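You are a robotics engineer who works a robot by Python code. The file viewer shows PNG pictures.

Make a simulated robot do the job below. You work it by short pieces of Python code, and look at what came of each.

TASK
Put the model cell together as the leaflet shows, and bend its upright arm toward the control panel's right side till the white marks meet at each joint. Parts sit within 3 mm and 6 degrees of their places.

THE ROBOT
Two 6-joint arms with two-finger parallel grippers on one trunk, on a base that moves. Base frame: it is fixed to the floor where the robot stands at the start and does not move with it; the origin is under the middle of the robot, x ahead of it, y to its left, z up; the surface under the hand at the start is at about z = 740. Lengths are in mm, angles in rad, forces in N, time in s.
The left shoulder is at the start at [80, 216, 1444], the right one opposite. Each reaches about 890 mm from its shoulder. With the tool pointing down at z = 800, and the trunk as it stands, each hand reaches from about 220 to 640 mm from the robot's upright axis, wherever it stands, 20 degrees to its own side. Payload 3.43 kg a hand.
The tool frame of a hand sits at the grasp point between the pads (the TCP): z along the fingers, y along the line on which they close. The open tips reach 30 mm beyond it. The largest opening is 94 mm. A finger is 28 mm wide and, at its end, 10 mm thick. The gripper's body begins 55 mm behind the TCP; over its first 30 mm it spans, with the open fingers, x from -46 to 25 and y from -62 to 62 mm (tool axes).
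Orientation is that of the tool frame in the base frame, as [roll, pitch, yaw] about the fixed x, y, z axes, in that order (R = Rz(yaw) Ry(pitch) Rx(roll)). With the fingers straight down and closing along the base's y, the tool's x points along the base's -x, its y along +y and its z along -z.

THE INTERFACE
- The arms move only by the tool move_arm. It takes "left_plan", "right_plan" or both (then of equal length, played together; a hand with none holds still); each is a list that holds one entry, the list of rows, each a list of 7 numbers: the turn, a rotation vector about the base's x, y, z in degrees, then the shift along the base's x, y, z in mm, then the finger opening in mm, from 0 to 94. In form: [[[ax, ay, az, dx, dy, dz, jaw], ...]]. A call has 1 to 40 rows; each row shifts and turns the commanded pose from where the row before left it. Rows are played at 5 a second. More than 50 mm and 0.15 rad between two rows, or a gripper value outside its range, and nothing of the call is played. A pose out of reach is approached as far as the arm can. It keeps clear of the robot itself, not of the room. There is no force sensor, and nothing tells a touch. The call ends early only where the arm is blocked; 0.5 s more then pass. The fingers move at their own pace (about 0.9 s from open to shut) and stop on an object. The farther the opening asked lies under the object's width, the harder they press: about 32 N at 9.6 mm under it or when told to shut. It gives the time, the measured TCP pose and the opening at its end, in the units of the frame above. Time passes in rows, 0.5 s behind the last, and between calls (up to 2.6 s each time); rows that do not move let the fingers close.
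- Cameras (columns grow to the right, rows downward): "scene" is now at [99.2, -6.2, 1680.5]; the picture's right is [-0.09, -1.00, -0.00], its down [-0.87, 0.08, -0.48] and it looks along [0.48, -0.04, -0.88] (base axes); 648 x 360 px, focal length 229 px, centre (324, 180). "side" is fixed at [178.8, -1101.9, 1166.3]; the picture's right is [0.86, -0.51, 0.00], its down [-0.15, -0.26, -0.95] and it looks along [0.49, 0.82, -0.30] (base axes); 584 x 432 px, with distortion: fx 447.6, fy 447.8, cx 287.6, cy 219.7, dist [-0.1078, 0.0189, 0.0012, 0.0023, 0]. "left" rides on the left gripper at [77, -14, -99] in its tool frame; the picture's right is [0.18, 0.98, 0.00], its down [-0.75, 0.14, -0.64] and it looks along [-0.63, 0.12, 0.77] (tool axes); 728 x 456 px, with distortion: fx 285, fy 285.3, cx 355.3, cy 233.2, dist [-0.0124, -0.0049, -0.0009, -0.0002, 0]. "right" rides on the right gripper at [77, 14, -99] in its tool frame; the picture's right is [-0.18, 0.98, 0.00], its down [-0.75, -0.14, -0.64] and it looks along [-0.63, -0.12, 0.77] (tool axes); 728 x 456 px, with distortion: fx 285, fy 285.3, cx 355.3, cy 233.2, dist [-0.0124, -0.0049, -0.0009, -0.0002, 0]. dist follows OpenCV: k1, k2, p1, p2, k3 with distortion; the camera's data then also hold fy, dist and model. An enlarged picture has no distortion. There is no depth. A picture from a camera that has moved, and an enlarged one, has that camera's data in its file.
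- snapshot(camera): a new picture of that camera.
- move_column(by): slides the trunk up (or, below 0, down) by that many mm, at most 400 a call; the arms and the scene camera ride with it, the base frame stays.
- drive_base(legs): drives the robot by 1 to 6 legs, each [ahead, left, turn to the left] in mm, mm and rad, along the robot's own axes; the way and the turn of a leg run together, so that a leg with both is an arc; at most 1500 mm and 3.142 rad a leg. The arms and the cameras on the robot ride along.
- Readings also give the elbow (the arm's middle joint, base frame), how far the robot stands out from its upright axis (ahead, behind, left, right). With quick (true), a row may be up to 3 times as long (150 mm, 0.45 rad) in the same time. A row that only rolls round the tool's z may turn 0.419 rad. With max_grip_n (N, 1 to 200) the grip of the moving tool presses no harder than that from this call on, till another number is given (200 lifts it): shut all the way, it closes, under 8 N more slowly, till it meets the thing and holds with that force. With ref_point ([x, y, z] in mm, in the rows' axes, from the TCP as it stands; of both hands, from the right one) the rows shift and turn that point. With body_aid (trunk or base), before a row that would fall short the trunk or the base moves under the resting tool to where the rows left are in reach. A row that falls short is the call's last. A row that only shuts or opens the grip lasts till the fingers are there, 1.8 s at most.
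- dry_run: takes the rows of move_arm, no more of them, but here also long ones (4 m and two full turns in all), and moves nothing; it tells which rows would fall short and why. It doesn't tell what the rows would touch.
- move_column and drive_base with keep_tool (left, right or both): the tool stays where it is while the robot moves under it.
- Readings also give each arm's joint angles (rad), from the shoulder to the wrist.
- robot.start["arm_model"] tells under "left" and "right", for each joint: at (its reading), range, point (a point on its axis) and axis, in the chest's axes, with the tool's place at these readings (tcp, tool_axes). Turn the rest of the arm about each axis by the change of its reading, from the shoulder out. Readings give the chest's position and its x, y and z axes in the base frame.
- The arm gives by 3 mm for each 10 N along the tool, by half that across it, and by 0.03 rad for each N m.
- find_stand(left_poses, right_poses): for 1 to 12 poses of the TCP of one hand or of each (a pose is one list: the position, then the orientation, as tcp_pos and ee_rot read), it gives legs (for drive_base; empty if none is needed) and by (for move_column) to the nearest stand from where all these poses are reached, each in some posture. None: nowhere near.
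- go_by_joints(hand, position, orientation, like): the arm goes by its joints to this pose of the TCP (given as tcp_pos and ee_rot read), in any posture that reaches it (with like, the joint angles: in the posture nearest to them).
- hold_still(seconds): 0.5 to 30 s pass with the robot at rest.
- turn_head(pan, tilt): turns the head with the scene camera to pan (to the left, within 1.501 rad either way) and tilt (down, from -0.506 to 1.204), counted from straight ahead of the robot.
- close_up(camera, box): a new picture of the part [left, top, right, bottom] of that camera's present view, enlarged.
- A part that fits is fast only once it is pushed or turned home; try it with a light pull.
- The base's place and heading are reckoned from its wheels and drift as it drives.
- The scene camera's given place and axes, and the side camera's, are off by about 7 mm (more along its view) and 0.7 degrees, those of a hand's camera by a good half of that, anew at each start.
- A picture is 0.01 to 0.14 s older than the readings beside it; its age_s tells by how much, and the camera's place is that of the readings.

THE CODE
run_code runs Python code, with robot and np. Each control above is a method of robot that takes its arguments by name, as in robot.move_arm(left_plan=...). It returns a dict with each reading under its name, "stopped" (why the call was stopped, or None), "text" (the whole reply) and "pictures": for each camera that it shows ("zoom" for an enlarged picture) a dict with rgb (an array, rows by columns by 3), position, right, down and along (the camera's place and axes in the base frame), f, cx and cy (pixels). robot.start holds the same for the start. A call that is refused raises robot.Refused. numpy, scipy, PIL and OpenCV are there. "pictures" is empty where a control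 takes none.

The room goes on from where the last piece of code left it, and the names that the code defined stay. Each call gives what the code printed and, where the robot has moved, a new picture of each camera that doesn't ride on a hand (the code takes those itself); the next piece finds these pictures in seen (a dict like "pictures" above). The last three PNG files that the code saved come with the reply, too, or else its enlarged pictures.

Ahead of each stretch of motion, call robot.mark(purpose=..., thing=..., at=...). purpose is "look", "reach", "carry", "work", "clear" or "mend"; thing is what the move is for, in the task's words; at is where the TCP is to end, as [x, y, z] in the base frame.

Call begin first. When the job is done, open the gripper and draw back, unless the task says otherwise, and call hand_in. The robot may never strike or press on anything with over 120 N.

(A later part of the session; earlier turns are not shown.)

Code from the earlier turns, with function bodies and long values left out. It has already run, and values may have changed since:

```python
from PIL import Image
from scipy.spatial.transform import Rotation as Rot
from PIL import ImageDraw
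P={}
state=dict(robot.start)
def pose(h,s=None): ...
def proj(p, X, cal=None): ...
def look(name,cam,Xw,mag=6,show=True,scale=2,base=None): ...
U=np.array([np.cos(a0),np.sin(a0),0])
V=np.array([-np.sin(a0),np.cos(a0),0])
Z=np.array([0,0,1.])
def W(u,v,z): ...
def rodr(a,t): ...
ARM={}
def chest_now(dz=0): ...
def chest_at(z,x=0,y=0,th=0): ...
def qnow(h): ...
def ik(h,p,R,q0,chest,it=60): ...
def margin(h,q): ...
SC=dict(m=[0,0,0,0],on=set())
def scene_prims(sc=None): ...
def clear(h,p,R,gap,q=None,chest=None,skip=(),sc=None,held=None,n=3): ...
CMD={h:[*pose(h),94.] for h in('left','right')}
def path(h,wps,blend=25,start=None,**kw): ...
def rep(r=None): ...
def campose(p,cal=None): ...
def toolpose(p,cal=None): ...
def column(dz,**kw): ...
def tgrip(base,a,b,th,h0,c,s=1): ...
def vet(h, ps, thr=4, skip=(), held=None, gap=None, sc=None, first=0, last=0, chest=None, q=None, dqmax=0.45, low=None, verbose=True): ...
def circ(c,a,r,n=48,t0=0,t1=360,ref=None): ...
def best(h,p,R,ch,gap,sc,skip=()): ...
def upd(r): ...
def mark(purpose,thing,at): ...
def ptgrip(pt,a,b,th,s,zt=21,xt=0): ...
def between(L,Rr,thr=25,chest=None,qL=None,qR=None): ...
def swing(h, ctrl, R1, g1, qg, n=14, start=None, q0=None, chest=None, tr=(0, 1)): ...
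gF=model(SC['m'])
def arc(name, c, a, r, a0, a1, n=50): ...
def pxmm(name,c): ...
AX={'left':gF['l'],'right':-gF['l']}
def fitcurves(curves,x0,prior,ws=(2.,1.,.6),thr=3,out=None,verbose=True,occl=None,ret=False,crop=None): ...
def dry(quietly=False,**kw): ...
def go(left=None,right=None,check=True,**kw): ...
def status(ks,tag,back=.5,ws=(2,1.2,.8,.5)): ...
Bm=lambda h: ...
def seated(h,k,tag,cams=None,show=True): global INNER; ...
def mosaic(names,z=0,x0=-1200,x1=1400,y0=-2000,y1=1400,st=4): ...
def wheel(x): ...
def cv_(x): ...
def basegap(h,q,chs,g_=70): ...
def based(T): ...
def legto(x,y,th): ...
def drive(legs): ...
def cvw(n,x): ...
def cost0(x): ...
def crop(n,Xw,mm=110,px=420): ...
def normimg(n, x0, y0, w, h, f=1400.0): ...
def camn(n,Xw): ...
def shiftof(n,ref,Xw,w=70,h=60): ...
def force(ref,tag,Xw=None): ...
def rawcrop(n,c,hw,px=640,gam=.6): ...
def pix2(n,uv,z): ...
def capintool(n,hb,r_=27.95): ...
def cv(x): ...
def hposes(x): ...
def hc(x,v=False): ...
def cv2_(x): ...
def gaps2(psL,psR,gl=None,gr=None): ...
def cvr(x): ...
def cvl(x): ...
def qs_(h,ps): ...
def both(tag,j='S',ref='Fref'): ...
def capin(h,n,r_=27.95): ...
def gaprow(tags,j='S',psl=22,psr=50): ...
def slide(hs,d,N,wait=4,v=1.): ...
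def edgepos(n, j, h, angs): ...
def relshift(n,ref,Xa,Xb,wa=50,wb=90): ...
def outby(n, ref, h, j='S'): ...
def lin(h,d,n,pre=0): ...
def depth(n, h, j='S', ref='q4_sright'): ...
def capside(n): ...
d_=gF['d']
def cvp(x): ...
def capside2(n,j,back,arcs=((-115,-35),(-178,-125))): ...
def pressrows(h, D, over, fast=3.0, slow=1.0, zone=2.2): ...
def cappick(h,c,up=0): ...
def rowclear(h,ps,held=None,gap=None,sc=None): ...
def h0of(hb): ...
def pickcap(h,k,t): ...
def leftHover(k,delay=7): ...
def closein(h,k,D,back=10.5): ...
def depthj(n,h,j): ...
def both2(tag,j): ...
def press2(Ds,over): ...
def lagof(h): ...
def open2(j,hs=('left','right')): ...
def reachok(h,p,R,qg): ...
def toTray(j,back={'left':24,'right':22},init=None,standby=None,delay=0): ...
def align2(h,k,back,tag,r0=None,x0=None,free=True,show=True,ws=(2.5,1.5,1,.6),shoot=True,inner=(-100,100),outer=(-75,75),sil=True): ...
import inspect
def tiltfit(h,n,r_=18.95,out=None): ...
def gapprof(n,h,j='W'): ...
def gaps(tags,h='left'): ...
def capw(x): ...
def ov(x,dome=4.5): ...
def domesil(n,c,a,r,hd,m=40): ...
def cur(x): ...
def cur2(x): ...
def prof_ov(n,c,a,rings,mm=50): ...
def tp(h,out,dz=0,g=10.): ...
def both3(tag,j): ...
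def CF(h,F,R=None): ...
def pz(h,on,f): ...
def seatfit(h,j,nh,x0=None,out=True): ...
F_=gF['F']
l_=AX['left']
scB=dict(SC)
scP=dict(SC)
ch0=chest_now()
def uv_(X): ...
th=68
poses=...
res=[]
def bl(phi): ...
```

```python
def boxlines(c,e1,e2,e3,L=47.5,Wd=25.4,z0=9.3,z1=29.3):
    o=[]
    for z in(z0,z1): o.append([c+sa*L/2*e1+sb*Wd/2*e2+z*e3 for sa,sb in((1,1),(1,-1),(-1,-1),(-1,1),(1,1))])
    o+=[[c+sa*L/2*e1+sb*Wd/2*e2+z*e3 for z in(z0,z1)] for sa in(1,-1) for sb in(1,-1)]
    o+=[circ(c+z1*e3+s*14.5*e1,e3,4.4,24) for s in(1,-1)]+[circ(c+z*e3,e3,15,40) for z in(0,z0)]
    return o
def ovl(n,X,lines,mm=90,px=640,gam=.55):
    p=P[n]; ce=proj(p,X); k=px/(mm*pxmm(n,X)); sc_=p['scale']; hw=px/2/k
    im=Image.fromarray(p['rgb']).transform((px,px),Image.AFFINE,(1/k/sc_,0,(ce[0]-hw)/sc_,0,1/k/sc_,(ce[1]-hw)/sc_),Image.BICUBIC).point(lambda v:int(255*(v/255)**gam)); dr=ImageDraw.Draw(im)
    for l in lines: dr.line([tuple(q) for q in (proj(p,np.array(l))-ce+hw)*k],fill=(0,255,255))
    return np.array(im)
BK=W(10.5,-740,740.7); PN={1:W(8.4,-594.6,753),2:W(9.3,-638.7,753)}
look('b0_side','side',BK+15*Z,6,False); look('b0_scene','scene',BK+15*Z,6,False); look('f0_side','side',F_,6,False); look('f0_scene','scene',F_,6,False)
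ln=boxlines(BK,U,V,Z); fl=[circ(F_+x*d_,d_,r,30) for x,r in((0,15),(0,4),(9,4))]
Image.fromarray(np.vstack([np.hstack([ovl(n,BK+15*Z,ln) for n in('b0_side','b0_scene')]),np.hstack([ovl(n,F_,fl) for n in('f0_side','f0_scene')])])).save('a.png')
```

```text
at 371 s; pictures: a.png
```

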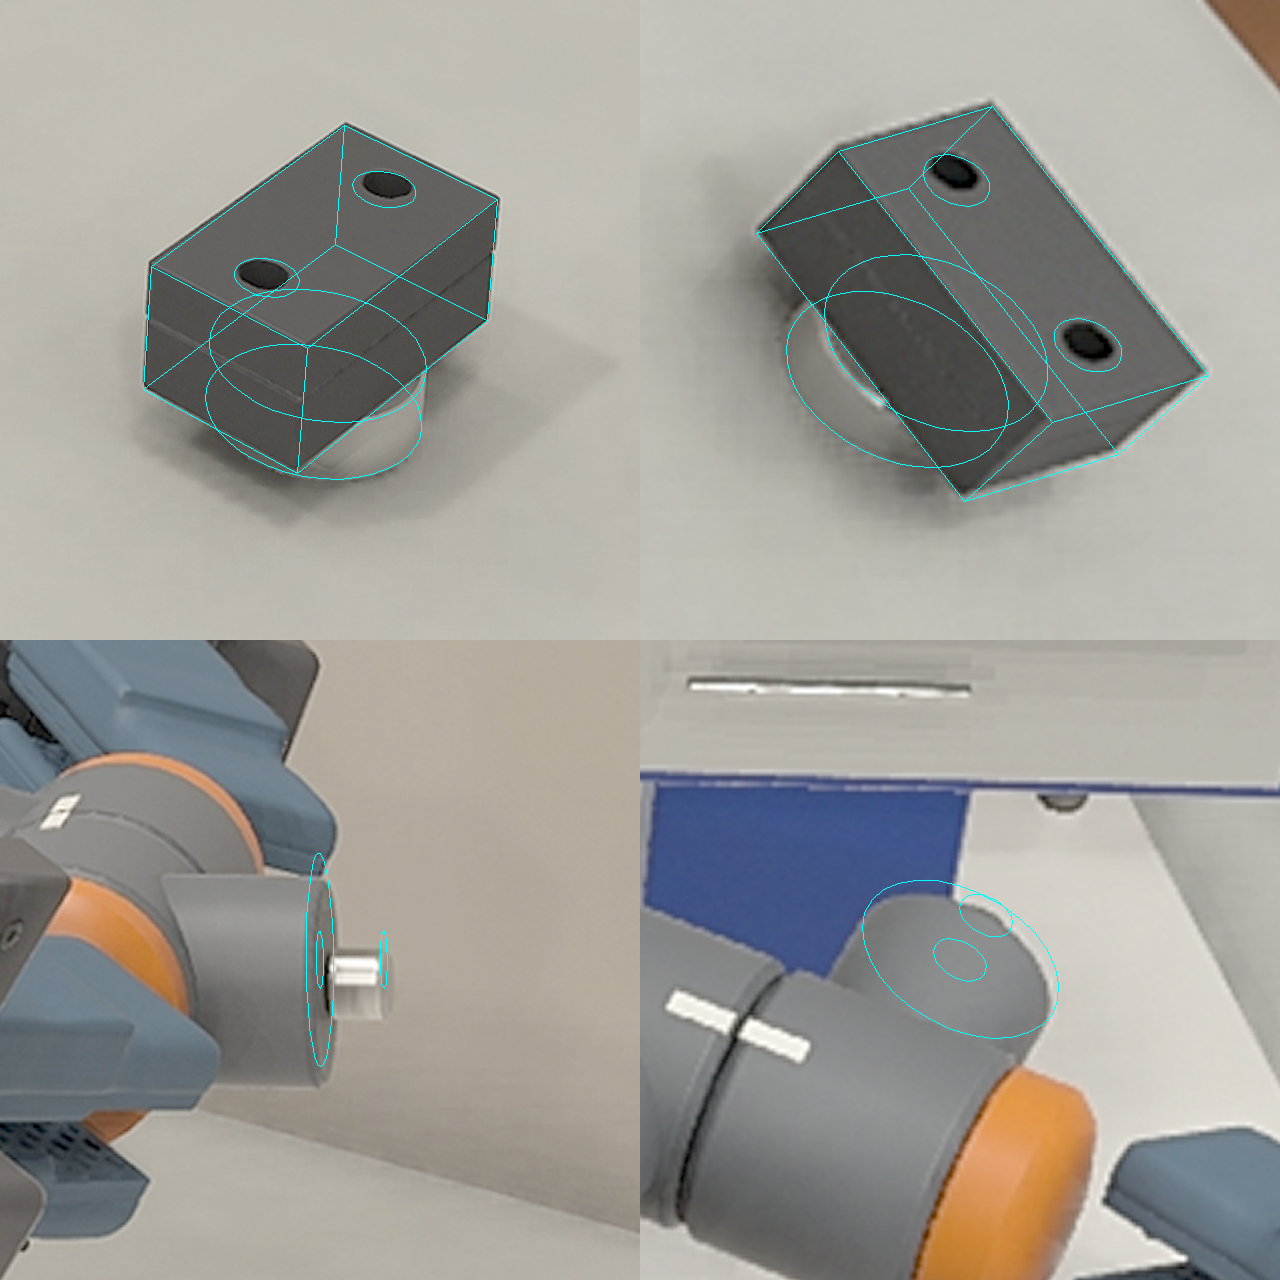

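```python
pB,RB=tgrip(BK,Z,-U,68,11.0,-12,-1)
chL=(ch0[0]-140*Z,ch0[1]); qg,e=ik('right',pB,RB,[1,.8,.8,1.2,-1.3,1.6],chL); print(qg.round(2),e,clear('right',pB,RB,46,qg,chL,('block',),SC,n=4))
preB=pB+32*Z-12*U; H1=preB+140*Z
p0,R0,g0=CMD['right']
w=swing('right',[p0+110*AX['right']+10*Z,H1+np.array([-60,200,25]),H1],RB,46,qg,tr=(.08,.95))
psR=path('right',w,v=44); qH=vet('right',psR,first=2)
p0,R0,g0=CMD['left']; pk=p0+120*l_-70*d_+110*Z
RL1=rodr(d_,np.radians(25))@R0
print((RL1[:,2]).round(2),R0[:,2].round(2))
psL=path('left',[(p0+35*l_,R0,15),(pk,RL1,60)],v=25,acc=8); qL=vet('left',psL,first=2)
print('low',clear('left',pk-140*Z,RL1,60,qL,chL,(),SC,n=3),clear('right',preB,RB,46,qH,chL,(),SC,n=3))
between(psL,psR); print(dry(left=psL,right=psR)); print(qs_('right',psR).round(2)[::3])
```

```text
[ 1.07  0.83  0.58  1.22 -1.24  1.52] 0.002900245549653846 [(11.4, 'fing', 'table'), (16.2, 'body', 'table'), (45.1, 'fing', 'ptray'), (49.9, 'flange', 'table')]
right 14 rows; ik err 0.0 margin 0.56 min|j6| 1.07 max dq 0.2 q end [ 1.08  0.77  0.79  1.18 -1.32  1.67] [(18.3, 0, ('fing', 'mwr')), (35.4, 0, ('fing', 'mfl')), (52.9, 0, ('fing', 'mpeg')), (67.5, 0, ('fing', 'mfo'))]
[ 0.   -0.84 -0.54] [-0.08 -0.98 -0.18]
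left 10 rows; ik err 0.0 margin 0.12 min|j6| 1.54 max dq 0.18 q end [ 0.08  0.67  1.34  1.08 -1.89  0.44] [(10.6, 0, ('fing', 'mwr')), (30.8, 0, ('fing', 'mfo')), (49.6, 1, ('fing', 'bgrn')), (56.9, 1, ('fing', 'bsil'))]
low [(81.1, 'upper', 'ctray'), (88.3, 'fing', 'plate'), (91.1, 'elbow', 'ctray')] [(16.7, 'fing', 'block'), (43.4, 'fing', 'table'), (48.2, 'body', 'table')]
between arms 130 at row 0
every row is in reach
True
[[ 0.37 -0.15  1.94  1.17 -1.07  0.9 ]
 [ 0.67 -0.11  1.98  1.16 -1.29  1.21]
 [ 0.91  0.11  1.82  1.15 -1.44  1.53]
 [ 1.03  0.39  1.45  1.14 -1.43  1.74]
 [ 1.08  0.71  0.9   1.16 -1.34  1.71]]
at 371 s; pictures: scene, side
```

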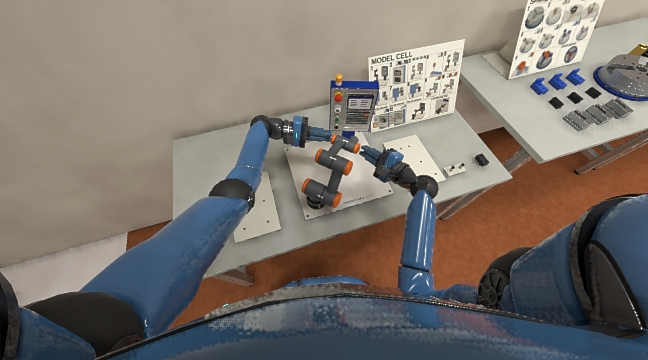

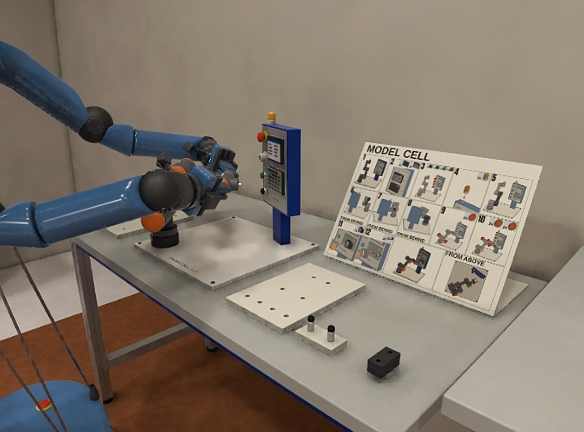

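```python
p0,R0,g0=CMD['left']; pk=p0+150*l_-70*d_+110*Z; RL1=rodr(Z,np.radians(25))@rodr(d_,np.radians(20))@R0
psL=path('left',[(p0+35*l_,R0,15),(pk,RL1,80)],v=22,acc=8); qL=vet('left',psL,first=2)
print('low',clear('left',pk-140*Z,RL1,80,qL,chL,(),SC,n=3)); assert clear('left',pk-140*Z,RL1,80,qL,chL,(),SC,n=1)[0][0]>50
between(psL,psR)
mark('reach','black block',pB); go(left=psL,right=psR)
column(-140)
look('b1_right','right',BK+15*Z,3,False); look('b1_scene','scene',BK+15*Z,6,False); look('b1_side','side',BK+15*Z,6,False)
Image.fromarray(np.hstack([ovl(n,BK+15*Z,ln) for n in('b1_right','b1_side','b1_scene')])).save('a.png')
```

```text
left 12 rows; ik err 0.0 margin 0.4 min|j6| 1.54 max dq 0.19 q end [ 0.13  0.51  1.58  1.02 -1.61  0.73] [(10.3, 0, ('fing', 'mwr')), (30.6, 0, ('fing', 'mfo')), (49.6, 1, ('fing', 'bgrn')), (56.8, 2, ('fing', 'panel'))]
low [(51.9, 'upper', 'ctray'), (56.2, 'upper', 'table'), (59.7, 'elbow', 'ctray')]
between arms 130 at row 0
left [ 647.7  120.8 1027.8] err [ 0.63  0.72 -1.43] [-0.17  0.26  0.08] gap 80.1 q [ 0.13  0.52  1.57  1.03 -1.61  0.73]
right [ 563.9 -694.1  948. ] err [-2.7   1.26  0.36] [ 0.13 -0.04 -0.1 ] gap 46.2 q [ 1.09  0.75  0.82  1.18 -1.32  1.68]
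chest [3.5, -10.2, 1299.0] t 375.2 stopped None
left [647.9 121.6 890. ] err [0.83 1.52 0.87] [-0.17  0.26  0.08] gap 80.1 q [ 0.13  0.52  1.57  1.03 -1.61  0.73]
right [ 563.5 -693.8  808.6] err [-3.1   1.56  1.06] [ 0.13 -0.04 -0.1 ] gap 46.2 q [ 1.09  0.75  0.82  1.18 -1.33  1.68]
chest [3.3, -10.5, 1158.9] t 377.5 stopped None
at 377 s; pictures: scene, side, a.png
```

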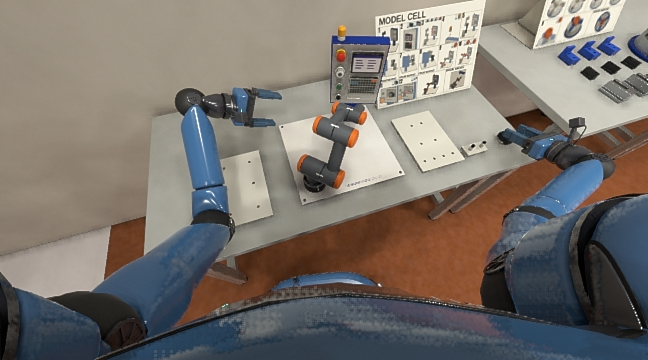

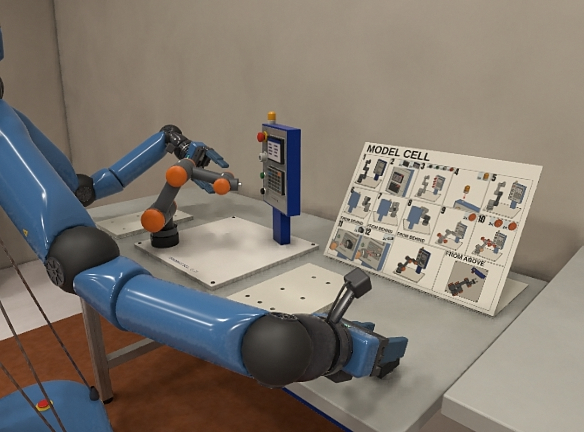

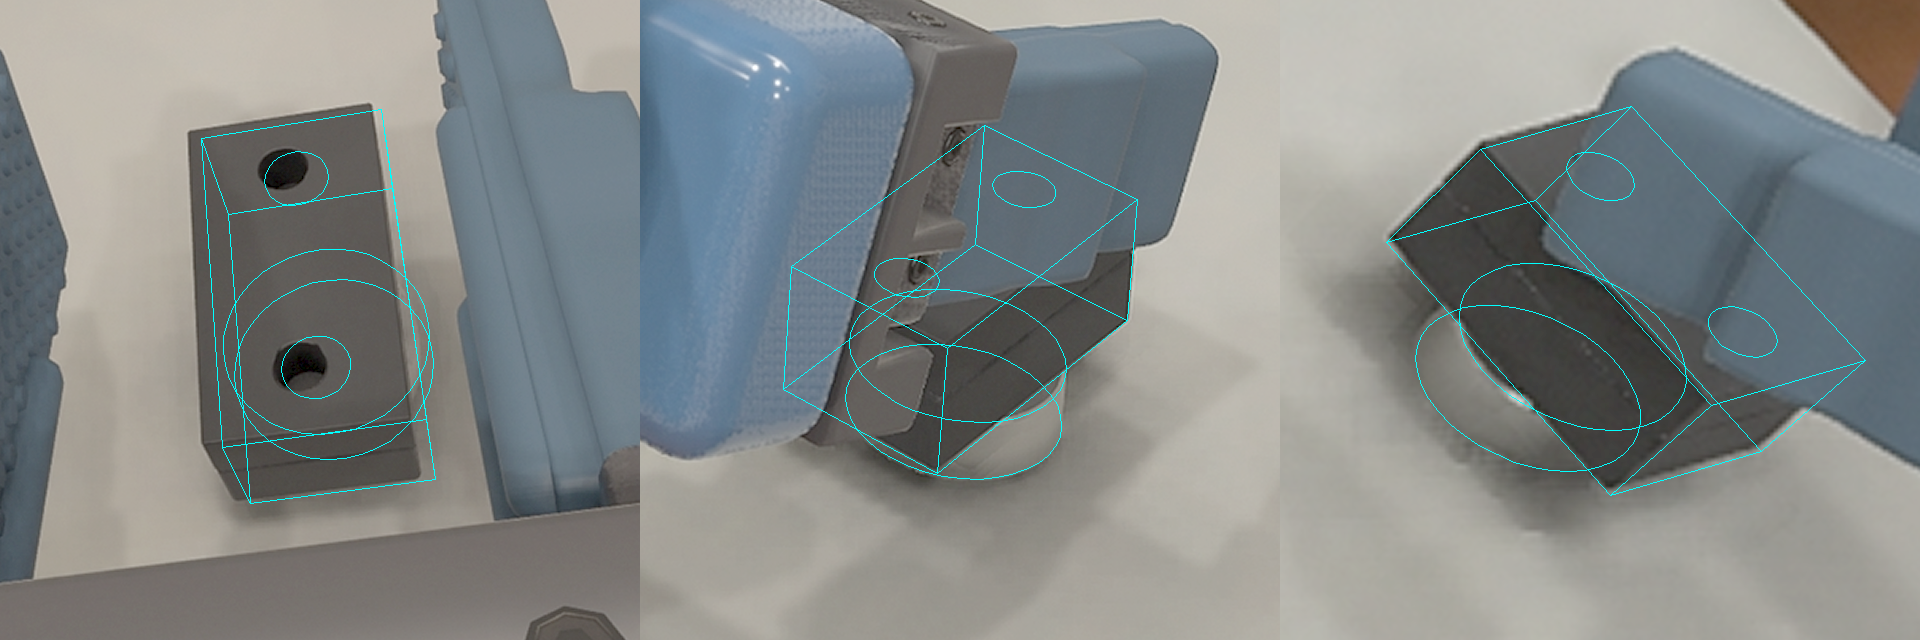

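```python
def seg(a,b,n=16,m=.12): return a+np.outer(np.linspace(m,1-m,n),b-a)
BD=dict(L=48.,W=26.,z0=9.3,z1=29.5,hs=15.,hr=3.4)
def blockcurves(n,c,Rb,D=None,holes=True,disc=False):
    D=D or BD; e1,e2,e3=Rb.T; cp=campose(P[n])[0]; o=[]; hx,hy=D['L']/2,D['W']/2; mid=c+e3*(D['z0']+D['z1'])/2
    vis={(0,s):(cp-mid-s*hx*e1)@e1*s>2 for s in(1,-1)}; vis.update({(1,s):(cp-mid-s*hy*e2)@e2*s>2 for s in(1,-1)}); vis[2,1]=(cp-c-D['z1']*e3)@e3>2; vis[2,-1]=(cp-c-D['z0']*e3)@e3<-2
    if n in VISB: vis=VISB[n]
    VISB[n]=vis
    C=lambda a,b,z:c+a*hx*e1+b*hy*e2+(D['z1'] if z>0 else D['z0'])*e3
    for b in(1,-1):
        for z in(1,-1):
            if vis[1,b]!=vis[2,z]: o.append((n,seg(C(1,b,z),C(-1,b,z),22),mid,'any',1))
            if vis[0,b]!=vis[2,z]: o.append((n,seg(C(b,1,z),C(b,-1,z),14),mid,'any',1))
            if vis[0,b]!=vis[1,z]: o.append((n,seg(C(b,z,1),C(b,z,-1),10),mid,'any',1))
    if holes and vis[2,1]: o+=[(n,arc(n,c+D['z1']*e3+s*D['hs']*e1,e3,D['hr'],-180,165,24),c+D['z1']*e3+s*D['hs']*e1,'any',1) for s in(1,-1)]
    return o
VISB={}; RBK=np.array([U,V,Z]).T
def cur(x):
    D=dict(L=x[7],W=x[8],z0=9.3,z1=x[9],hs=x[10],hr=x[11]); Rb=rodr(Z,np.radians(x[3]))@RBK
    return blockcurves('b1_right',BK+RBK@x[:3],Rb,D)+blockcurves('b0_side',BK+RBK@x[4:7],Rb,D)
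xb=fitcurves(cur,[1,1.8,0,0,0,0,0,48,26,29.5,15,3.4],lambda x:np.r_[x[2]*.05,x[4:7]*.1],ws=(1.5,1,.6,.4),thr=1.5,out=['b1_right','b0_side'])
```

```text
fit [-0.6   1.56  2.64 -0.65  0.2   0.19  0.22 47.42 25.73 29.52 14.97  3.35] n [22, 14, 22, 10, 14, 10, 24, 24, 22, 14, 10, 10, 22, 14, 24, 24] med res 0.039
at 377 s; pictures: f_b1_right.png
```

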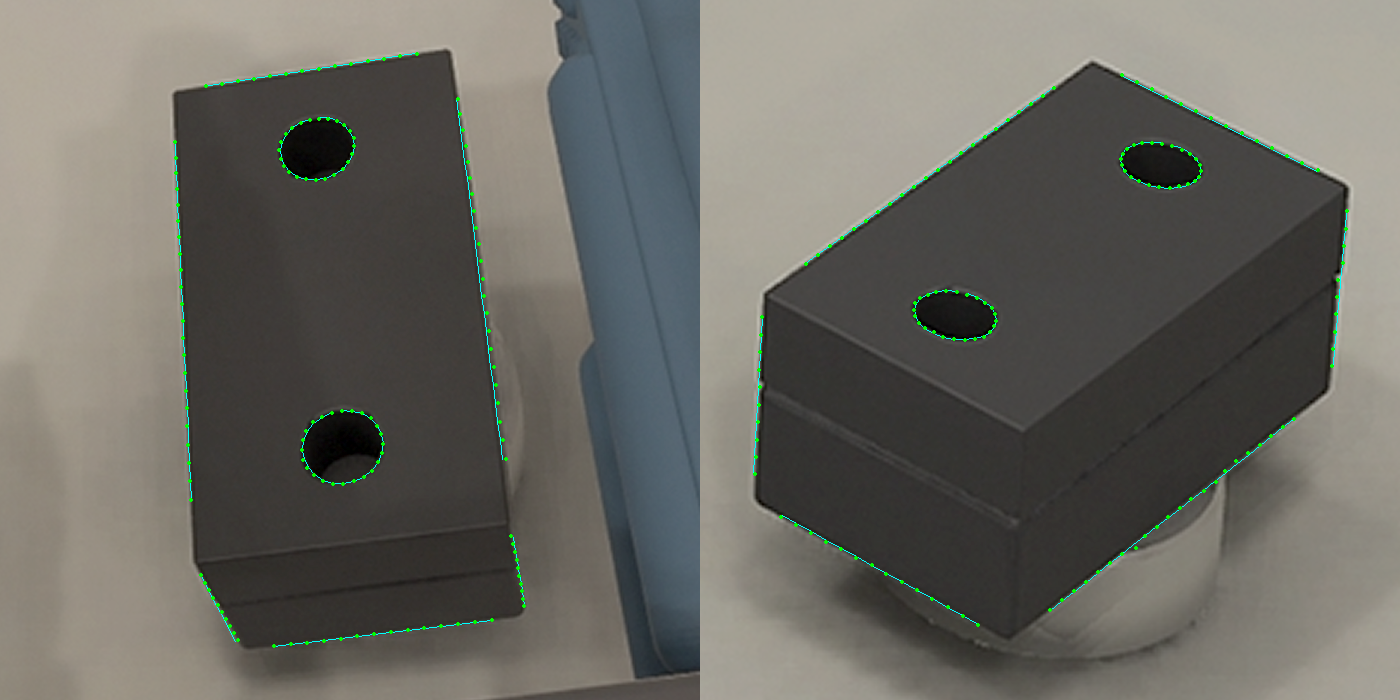

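```python
BD.update(L=47.5,W=25.75,z1=29.5,hs=15.,hr=3.35)
Rz_=rodr(Z,np.radians(xb[3])); BK1=BK+RBK@xb[:3]
pB,RB=tgrip(BK1,Z,-Rz_@U,68,11.2,-12,-1)
t,R=toolpose(P['b1_right']); pc=CMD['right'][0]+(pB-t)
ps=path('right',[(pc,RB,40)],v=14,acc=6); print(len(ps)); go(right=ps+[ps[-1]])
look('b2_right','right',BK+15*Z,3,False); look('b2_scene','scene',BK+15*Z,6,False); look('b2_side','side',BK+15*Z,6,False)
t,R=pose('right'); fing=[[t+R@np.array(q) for q in((-14,s*20,2),(-14,s*20,30),(14,s*20,30),(14,s*20,2))] for s in(1,-1)]
Image.fromarray(np.hstack([ovl('b2_right',BK+15*Z,boxlines(BK1,*(Rz_@RBK).T)+fing)]+[ovl(n,BK+15*Z,ln+fing) for n in('b2_side','b2_scene')])).save('a.png')
```

```text
4
left [647.8 121.  888.8] err [ 0.73  0.92 -0.33] [-0.17  0.26  0.08] gap 80.1 q [ 0.13  0.52  1.57  1.03 -1.61  0.73]
right [ 578.4 -692.1  775.2] err [-1.68  1.8  -0.48] [ 0.25 -0.07  0.24] gap 43.9 q [ 1.06  0.82  0.59  1.22 -1.24  1.53]
chest [3.7, -10.6, 1158.8] t 379.1 stopped None
at 379 s; pictures: scene, side, a.png
```

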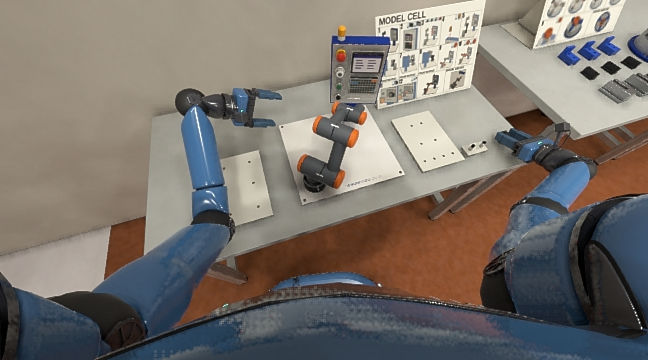

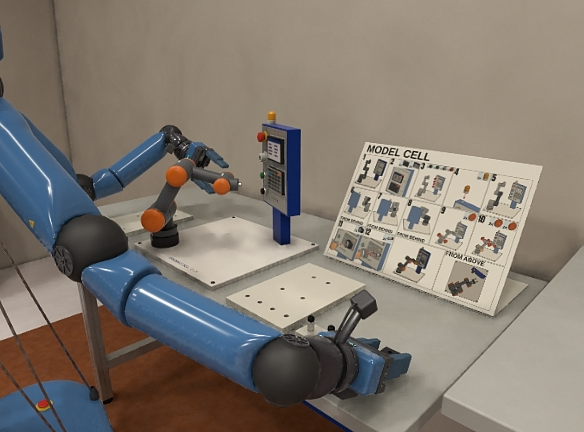

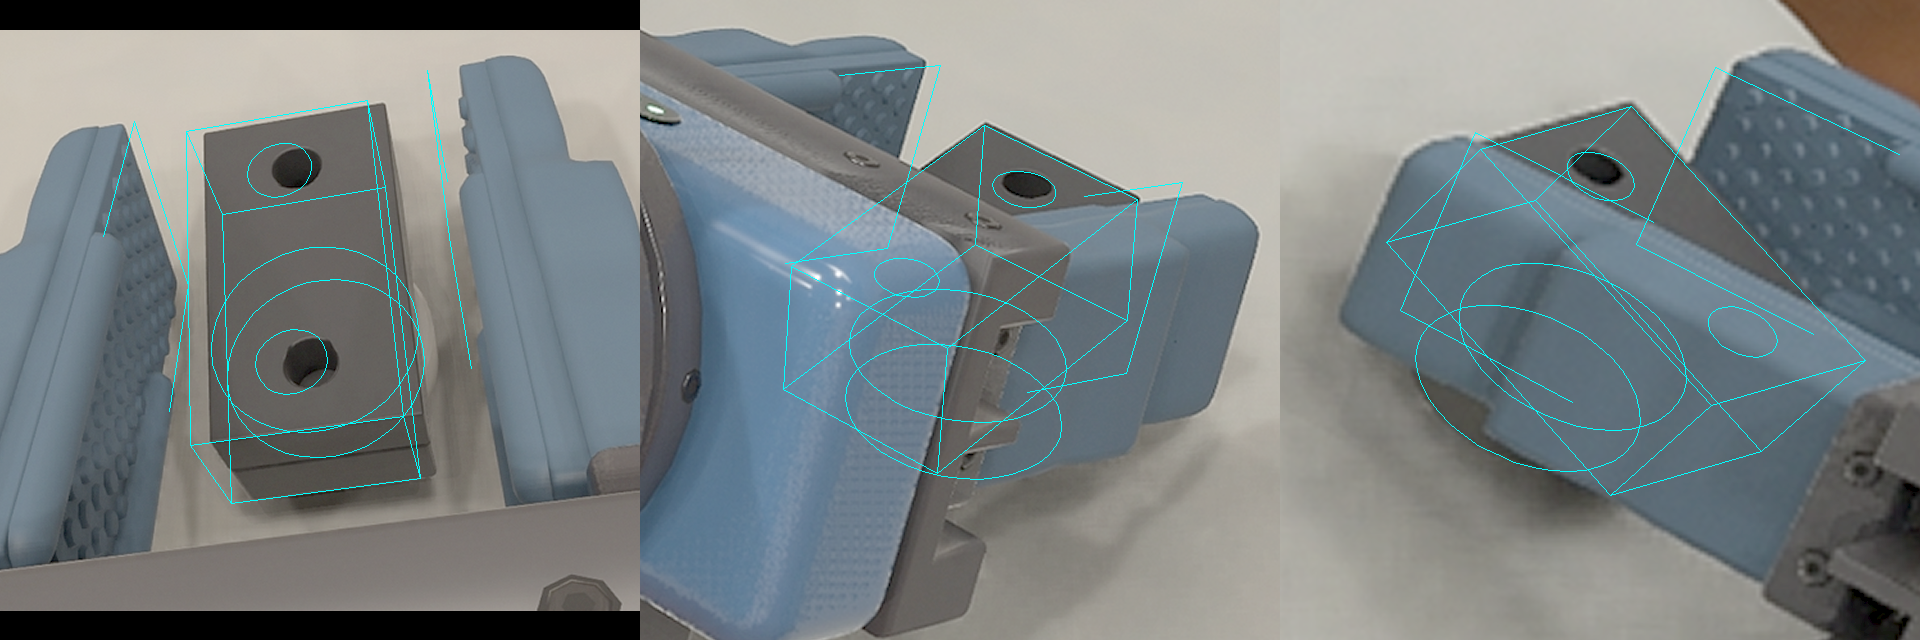

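```python
def fitblock(n,c,Rb,rot=(30,30,.02),out=True,ws=(2.5,1.5,1,.6,.4),occ=None):
    VISB.pop(n,None); f=lambda x:(c+Rb@x[:3],Rb@Rot.from_rotvec(np.radians(x[3:6])).as_matrix())
    x=fitcurves(lambda x:blockcurves(n,*f(x)),np.zeros(6),lambda x:x[3:6]*np.array(rot),ws=ws,thr=1.5,out=[n] if out else None,occl=occ); return f(x)
c,Rb=fitblock('b2_right',BK1-2.3*V,Rz_@RBK); t,R=toolpose(P['b2_right'])
print('corner in block frame',(Rb.T@(t+R@np.array([-13.7,0,30])-c)).round(2),np.degrees(Rot.from_matrix(Rb.T@R@RB.T@Rz_@RBK).as_rotvec()).round(2))
```

```text
fit [ 0.76  0.2  -2.   -0.    0.    0.04] n [22, 14, 10, 7, 17, 14, 24, 24] med res 0.037
corner in block frame [12.   -0.34 10.16] [ 0.21 -0.12 -0.01]
at 379 s; pictures: f_b2_right.png
```

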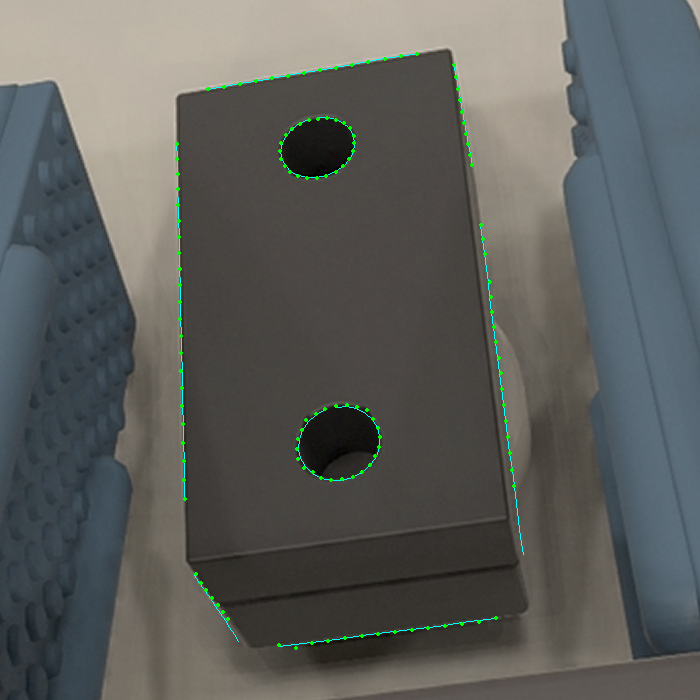

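```python
p,R,g=CMD['right']; go(right=[(p,R,0.)])
look('b3_right','right',BK+15*Z,3,False)
c,Rb=fitblock('b3_right',c,Rb,out=False); t,R=toolpose(P['b3_right']); print('corner in block frame',(Rb.T@(t+R@np.array([-13.7,0,30])-c)).round(2))
BT=(R.T@(c-t),R.T@Rb)
assert 21<state['right_finger_gap']<27
mark('carry','black block',F_+28*d_)
column(163)
t,R=pose('right'); look('b4_right','right',t+R@(BT[0]+15*BT[1][:,2]),3,False); t,R=toolpose(P['b4_right'])
c,Rb=fitblock('b4_right',t+R@BT[0],R@BT[1],rot=(.02,.02,.02)); BT=(R.T@(c-t),R.T@Rb); print(BT[0].round(2),BT[1].round(3))
```

```text
left [647.9 121.  888.7] err [ 0.83  0.92 -0.43] [-0.17  0.26  0.08] gap 80.1 q [ 0.13  0.52  1.57  1.03 -1.61  0.73]
right [ 577.9 -692.3  775.2] err [-2.18  1.6  -0.48] [ 0.25 -0.07  0.13] gap 29.5 q [ 1.07  0.81  0.6   1.22 -1.24  1.54]
chest [3.8, -10.7, 1158.8] t 379.8 stopped None
fit [ 0.61 -0.29  0.04  0.    0.    0.87] n [22, 14, 10, 10, 6, 14, 24, 24] med res 0.058
corner in block frame [10.76 -0.23 10.16]
Traceback (most recent call last):
  File "code309", line 5, in <module>
    assert 21<state['right_finger_gap']<27
           ^^^^^^^^^^^^^^^^^^^^^^^^^^^^^^^
AssertionError
at 380 s; pictures: scene, side, 1758_zoom.png
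```

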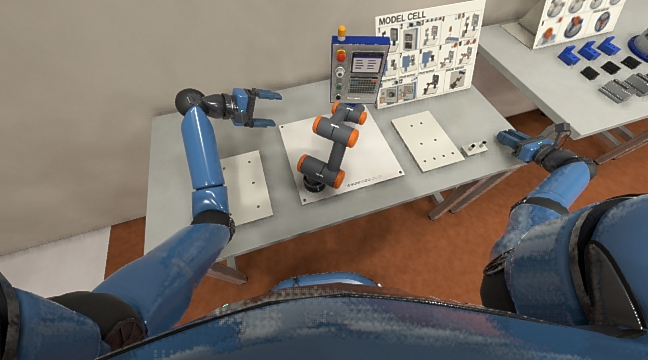

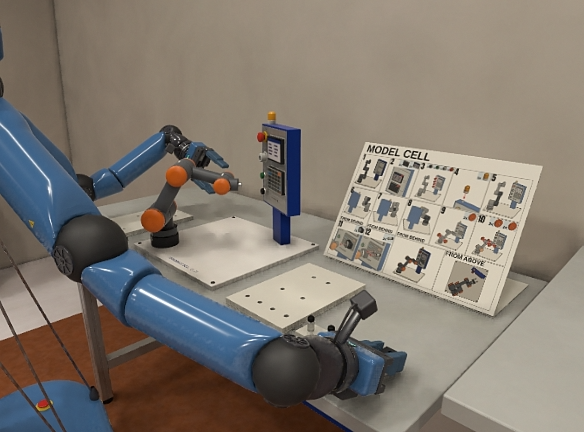

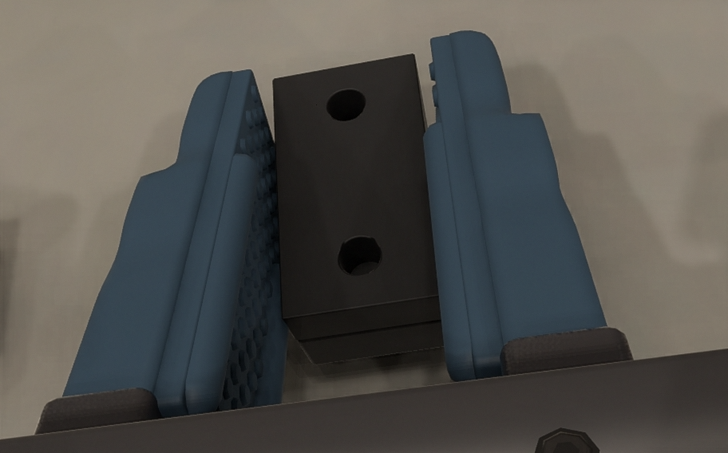

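```python
look('b3b_right','right',BK+15*Z,4,False); print(state['right_finger_gap'],state['time_s'])
look('b3_side','side',BK+15*Z,6,False); look('b3_scene','scene',BK+15*Z,6,False)
t,R=pose('right'); fing=[[t+R@np.array(q) for q in((-14,s*14.7,2),(-14,s*14.7,30),(14,s*14.7,30),(14,s*14.7,2))] for s in(1,-1)]
Image.fromarray(np.hstack([ovl('b3b_right',BK+15*Z,boxlines(c,*Rb.T)+fing,mm=70)]+[ovl(n,BK+15*Z,[],mm=80) for n in('b3_side','b3_scene')])).save('a.png')
```

```text
29.5 379.8
at 380 s; pictures: a.png
```

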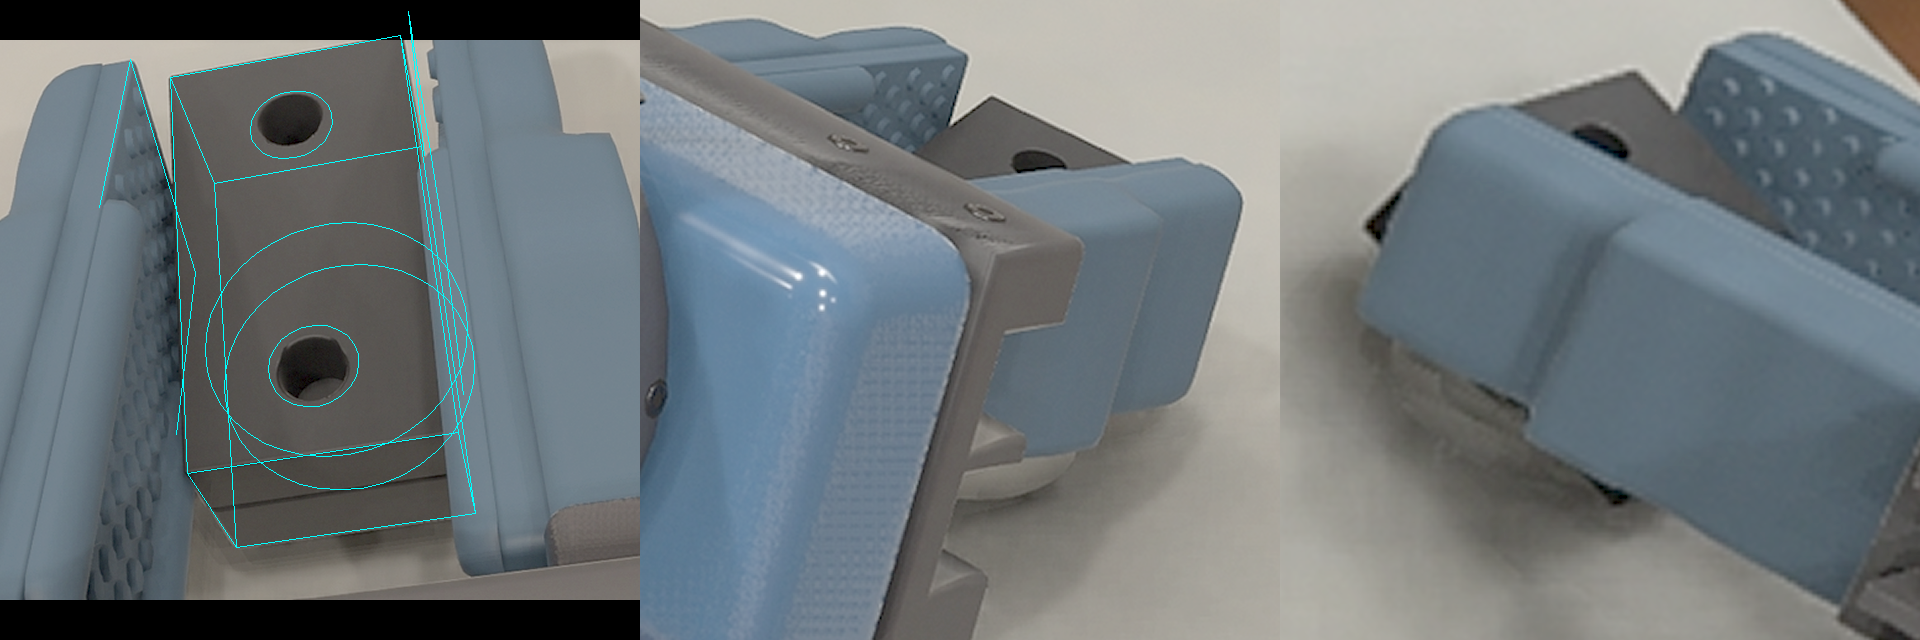

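```python
upd(robot.hold_still(seconds=.5)); rep()
look('b3c_right','right',BK+15*Z,3.5,False)
c,Rb=fitblock('b3c_right',c,Rb,rot=(.02,.02,.02)); t,R=toolpose(P['b3c_right']); print('corner in block frame',(Rb.T@(t+R@np.array([-13.7,0,30])-c)).round(2),np.degrees(Rot.from_matrix(Rb.T@R@RB.T@Rz_@RBK).as_rotvec()).round(2))
```

```text
left [647.9 121.  888.7] err [ 0.83  0.92 -0.43] [-0.17  0.26  0.08] gap 80.1 q [ 0.13  0.52  1.57  1.03 -1.61  0.73]
right [ 578.  -692.3  775.4] err [-2.08  1.6  -0.28] [ 0.25 -0.07  0.24] gap 29.2 q [ 1.07  0.81  0.6   1.22 -1.24  1.53]
chest [3.8, -10.7, 1158.8] t 380.3 stopped None
fit [-0.07  0.21  0.37  0.65  0.14 -0.04] n [22, 14, 10, 5, 6, 14, 24, 21] med res 0.064
corner in block frame [10.91 -0.4  10.03] [-0.43 -0.23 -0.85]
at 380 s; pictures: scene, side, f_b3c_right.png
```

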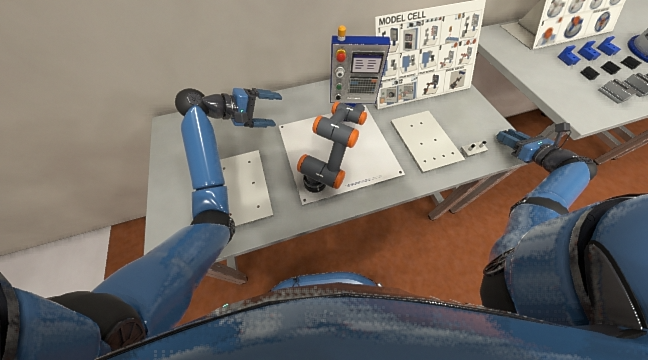

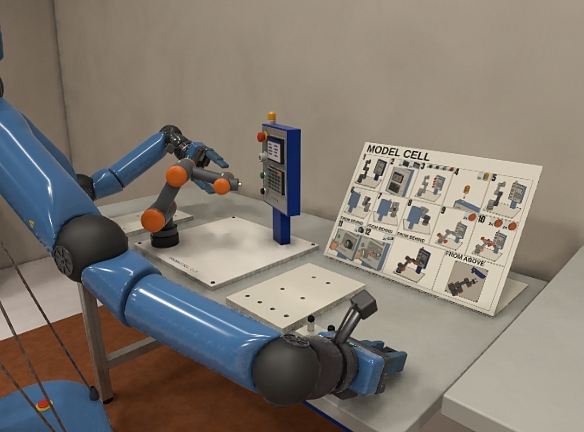

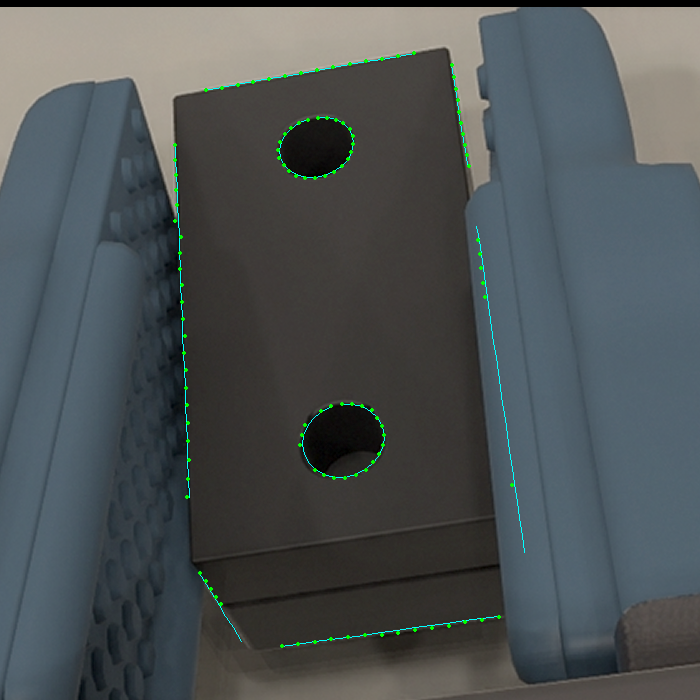

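```python
BT=(R.T@(c-t),R.T@Rb); BT0=BT
mark('carry','black block',F_+28*d_)
column(163)
t,R=pose('right'); look('b4_right','right',t+R@(BT[0]+15*BT[1][:,2]),3.5,False); t,R=toolpose(P['b4_right'])
def fingocc(h):
    def f(cu):
        n=cu[0]; t,R=toolpose(P[n]); g=P[n]['state'][h+'_finger_gap']; cp=campose(P[n])[0]; ok=np.ones(len(cu[1]),bool)
        for s in np.linspace(.01,.4,60):
            q=(cu[1]+s*(cp-cu[1])-t)@R; y=np.abs(q[:,1])
            ok&=~(((np.abs(q[:,0])<15)&(q[:,2]<31)&(y>g/2-.3)&(y<g/2+18))|((np.abs(q[:,0])<17)&(np.abs(q[:,0])>11)&(q[:,2]<13)&(y>g/2-2.8)&(y<g/2+18)))
        return ok
    return f
c,Rb=fitblock('b4_right',t+R@BT[0],R@BT[1],rot=(.02,.02,.02),occ=fingocc('right')); BT=(R.T@(c-t),R.T@Rb); print(BT[0].round(2),BT0[0].round(2),np.degrees(Rot.from_matrix(BT0[1].T@BT[1]).as_rotvec()).round(2))
```

```text
left [ 647.9  120.7 1051.2] err [ 0.83  0.62 -0.73] [-0.15  0.21 -0.03] gap 80.1 q [ 0.13  0.52  1.57  1.03 -1.61  0.73]
right [ 578.  -693.4  938.4] err [-2.08  0.5  -0.08] [ 0.21 -0.08  0.02] gap 29.2 q [ 1.06  0.81  0.61  1.22 -1.24  1.54]
chest [4.1, -10.7, 1321.6] t 383.0 stopped None
fit [-0.11 -0.51  0.13 -1.03  0.   -0.01] n [22, 14, 0, 5, 13, 0, 24, 23] med res 0.048
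[-26.98   0.2   23.44] [-27.06  -0.31  23.58] [-1.03  0.   -0.01]
at 383 s; pictures: scene, side, f_b4_right.png
```

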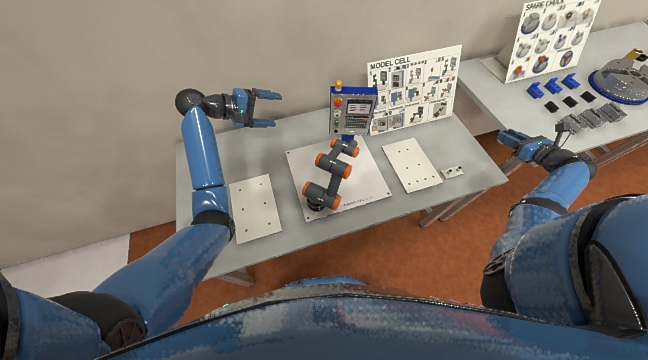

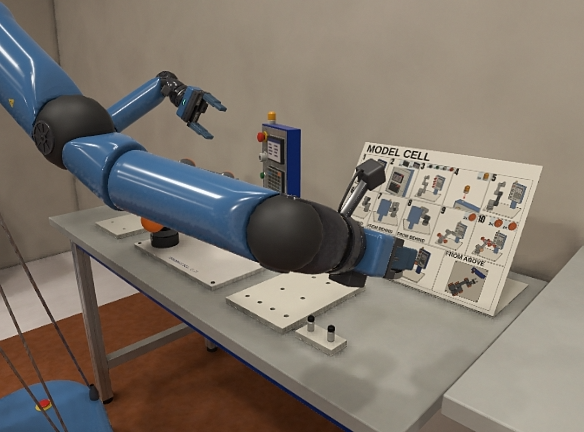

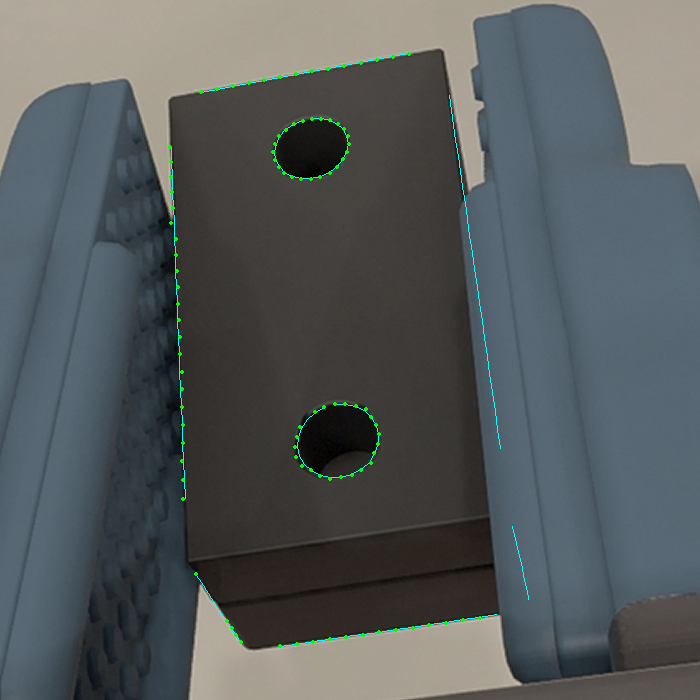

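```python
t,R=toolpose(P['b3c_right']); c0=t+R@BT0[0]; Rb0=rodr(Z,np.radians(.2))@RBK
c,Rb=fitblock('b3c_right',c0,Rb0,rot=(30,30,.02),occ=fingocc('right'),out=False); BT1=(R.T@(c-t),R.T@Rb)
print(BT1[0].round(2),np.degrees(Rot.from_matrix(BT1[1].T@BT[1]).as_rotvec()).round(2)); print(BT1[1].round(3))
for nm,q in(('far hole',[15,0,29.5]),('near hole',[-15,0,29.5]),('near bottom',[-23.7,8,9.3])):
    print(nm,shiftof('b4_right','b3c_right',c+Rb@np.array(q),70,70)[0].round(2))
RF=np.array([l_,np.cross(d_,l_),d_]).T; print(np.linalg.det(RF))
def bpose(c,Rb=RF,bt=None):
    bt=bt or BT; R=Rb@bt[1].T; return c-R@bt[0],R
BT=BT1
heldB=BT[0]+np.array([[a*24,b*13,z] for a in(1,0,-1) for b in(1,-1) for z in(9.3,29.5)]+[[15*np.cos(t_),15*np.sin(t_),0] for t_ in np.arange(8)*np.pi/4]+[[0,0,0]])@BT[1].T
F1=F_-2*Z
ph,Rh=bpose(F1+18*d_); qg,e=ik('right',ph,Rh,[.3,.6,.7,1.55,-1.7,2.85],chest_now()); print(qg.round(2),e,clear('right',ph,Rh,29,qg,chest_now(),('block',),SC,heldB,n=5))
print(ik('right',*bpose(F1-2*d_),qg,chest_now()))
p0=CMD['right'][0]; SC['on']|={'block'}
print(clear('right',ph,Rh,29,qg,chest_now(),(),SC,heldB,n=5))
```

```text
fit [ 0.12 -0.3  -0.09 -0.    0.    0.01] n [22, 14, 2, 4, 0, 13, 24, 22] med res 0.05
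[-27.1   -0.02  23.73] [-0.38  0.14 -0.  ]
[[ 0.37 -0.01  0.93]
 [-0.01 -1.   -0.  ]
 [ 0.93 -0.01 -0.37]]
far hole [-0.04  0.01]
near hole [-0.04  0.01]
near bottom [34.21 -5.03]
1.0
[ 0.34  0.7   0.51  1.51 -1.7   2.78] 0.0008070762316947366 [(8.0, 'held', 'mpeg'), (17.9, 'held', 'mfl'), (21.5, 'fing', 'mpeg'), (28.0, 'fing', 'mfl'), (30.5, 'fing', 'keypad')]
(array([ 0.33,  0.58,  0.74,  1.52, -1.7 ,  2.89]), np.float64(0.0014879295918035496))
[(-10.8, 'held', 'block'), (-1.0, 'fing', 'block'), (8.0, 'held', 'mpeg'), (17.9, 'held', 'mfl'), (21.5, 'fing', 'mpeg')]
at 383 s; pictures: none, as the robot has not moved
```

```python
p0,R0,g0=CMD['right']
w=swing('right',[p0+np.array([-10,170,10]),ph-170*l_+45*d_,ph],Rh,0.,qg,tr=(0,.8))
ps=path('right',w,v=42,acc=10); vet('right',ps,thr=6,skip=('block',),held=heldB,gap=29); rowclear('right',ps,heldB,29,dict(SC,on=SC['on']-{'block'}))
print(qs_('right',ps).round(2)[::3]); print(gaps2(None,ps,gr=29))
assert dry(right=ps)
go(right=ps+[ps[-1]])
def flshots(tag,X=None):
    X=F_+15*d_ if X is None else X
    look(tag+'_right','right',X,3,False); look(tag+'_scene','scene',X,6,False); look(tag+'_side','side',X,6,False)
flshots('k0'); t,R=toolpose(P['k0_right']); lb=boxlines(t+R@BT[0],*(R@BT[1]).T); fl=[circ(F1+x*d_,d_,r,30) for x,r in((0,15),(0,5),(9,5),(-15,15))]
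Image.fromarray(np.hstack([ovl(n,F_+20*d_,lb+fl,mm=100) for n in('k0_right','k0_side','k0_scene')])).save('a.png')
```

```text
right 20 rows; ik err 0.0 margin 0.15 min|j6| 1.26 max dq 0.17 q end [ 0.34  0.7   0.51  1.51 -1.7   2.78] [(8.0, 19, ('held', 'mpeg')), (17.9, 19, ('held', 'mfl')), (21.3, 19, ('fing', 'mpeg')), (28.0, 19, ('fing', 'mfl'))]
right 134h:block 134h:block 136h:pin2 130h:pin2 127h:pin2 128h:pin1 119b:pin2 113b:pin2 106b:pin1 105b:pin1 106b:pin1 116b:pin1 114b:btray 106h:panel 83h:panel 59f:keypad 39h:mfl 16h:mpeg 11h:mpeg 8h:mpeg
[[ 1.06  0.81  0.62  1.22 -1.26  1.57]
 [ 1.02  0.71  0.78  1.24 -1.43  1.83]
 [ 0.94  0.64  0.86  1.3  -1.61  2.14]
 [ 0.83  0.61  0.84  1.36 -1.74  2.4 ]
 [ 0.68  0.65  0.69  1.41 -1.82  2.61]
 [ 0.5   0.8   0.32  1.42 -1.83  2.67]
 [ 0.36  0.7   0.5   1.5  -1.72  2.78]]
[301, 301, 301, 301, 301, 301, 301, 301, 301, 301, 301, 301, 301, 301, 301, 301, 301, 291, 275, 268]
every row is in reach
left [ 647.7  122.3 1052.5] err [0.63 2.22 0.57] [-0.17  0.14 -0.02] gap 80.1 q [ 0.13  0.52  1.57  1.03 -1.62  0.73]
right [ 641.8 -187.6  920.1] err [-1.36  2.12  1.02] [-0.02 -0.11 -0.08] gap 29.2 q [ 0.34  0.67  0.58  1.51 -1.7   2.82]
chest [3.7, -10.4, 1321.7] t 387.5 stopped None
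at 388 s; pictures: scene, side, a.png
```

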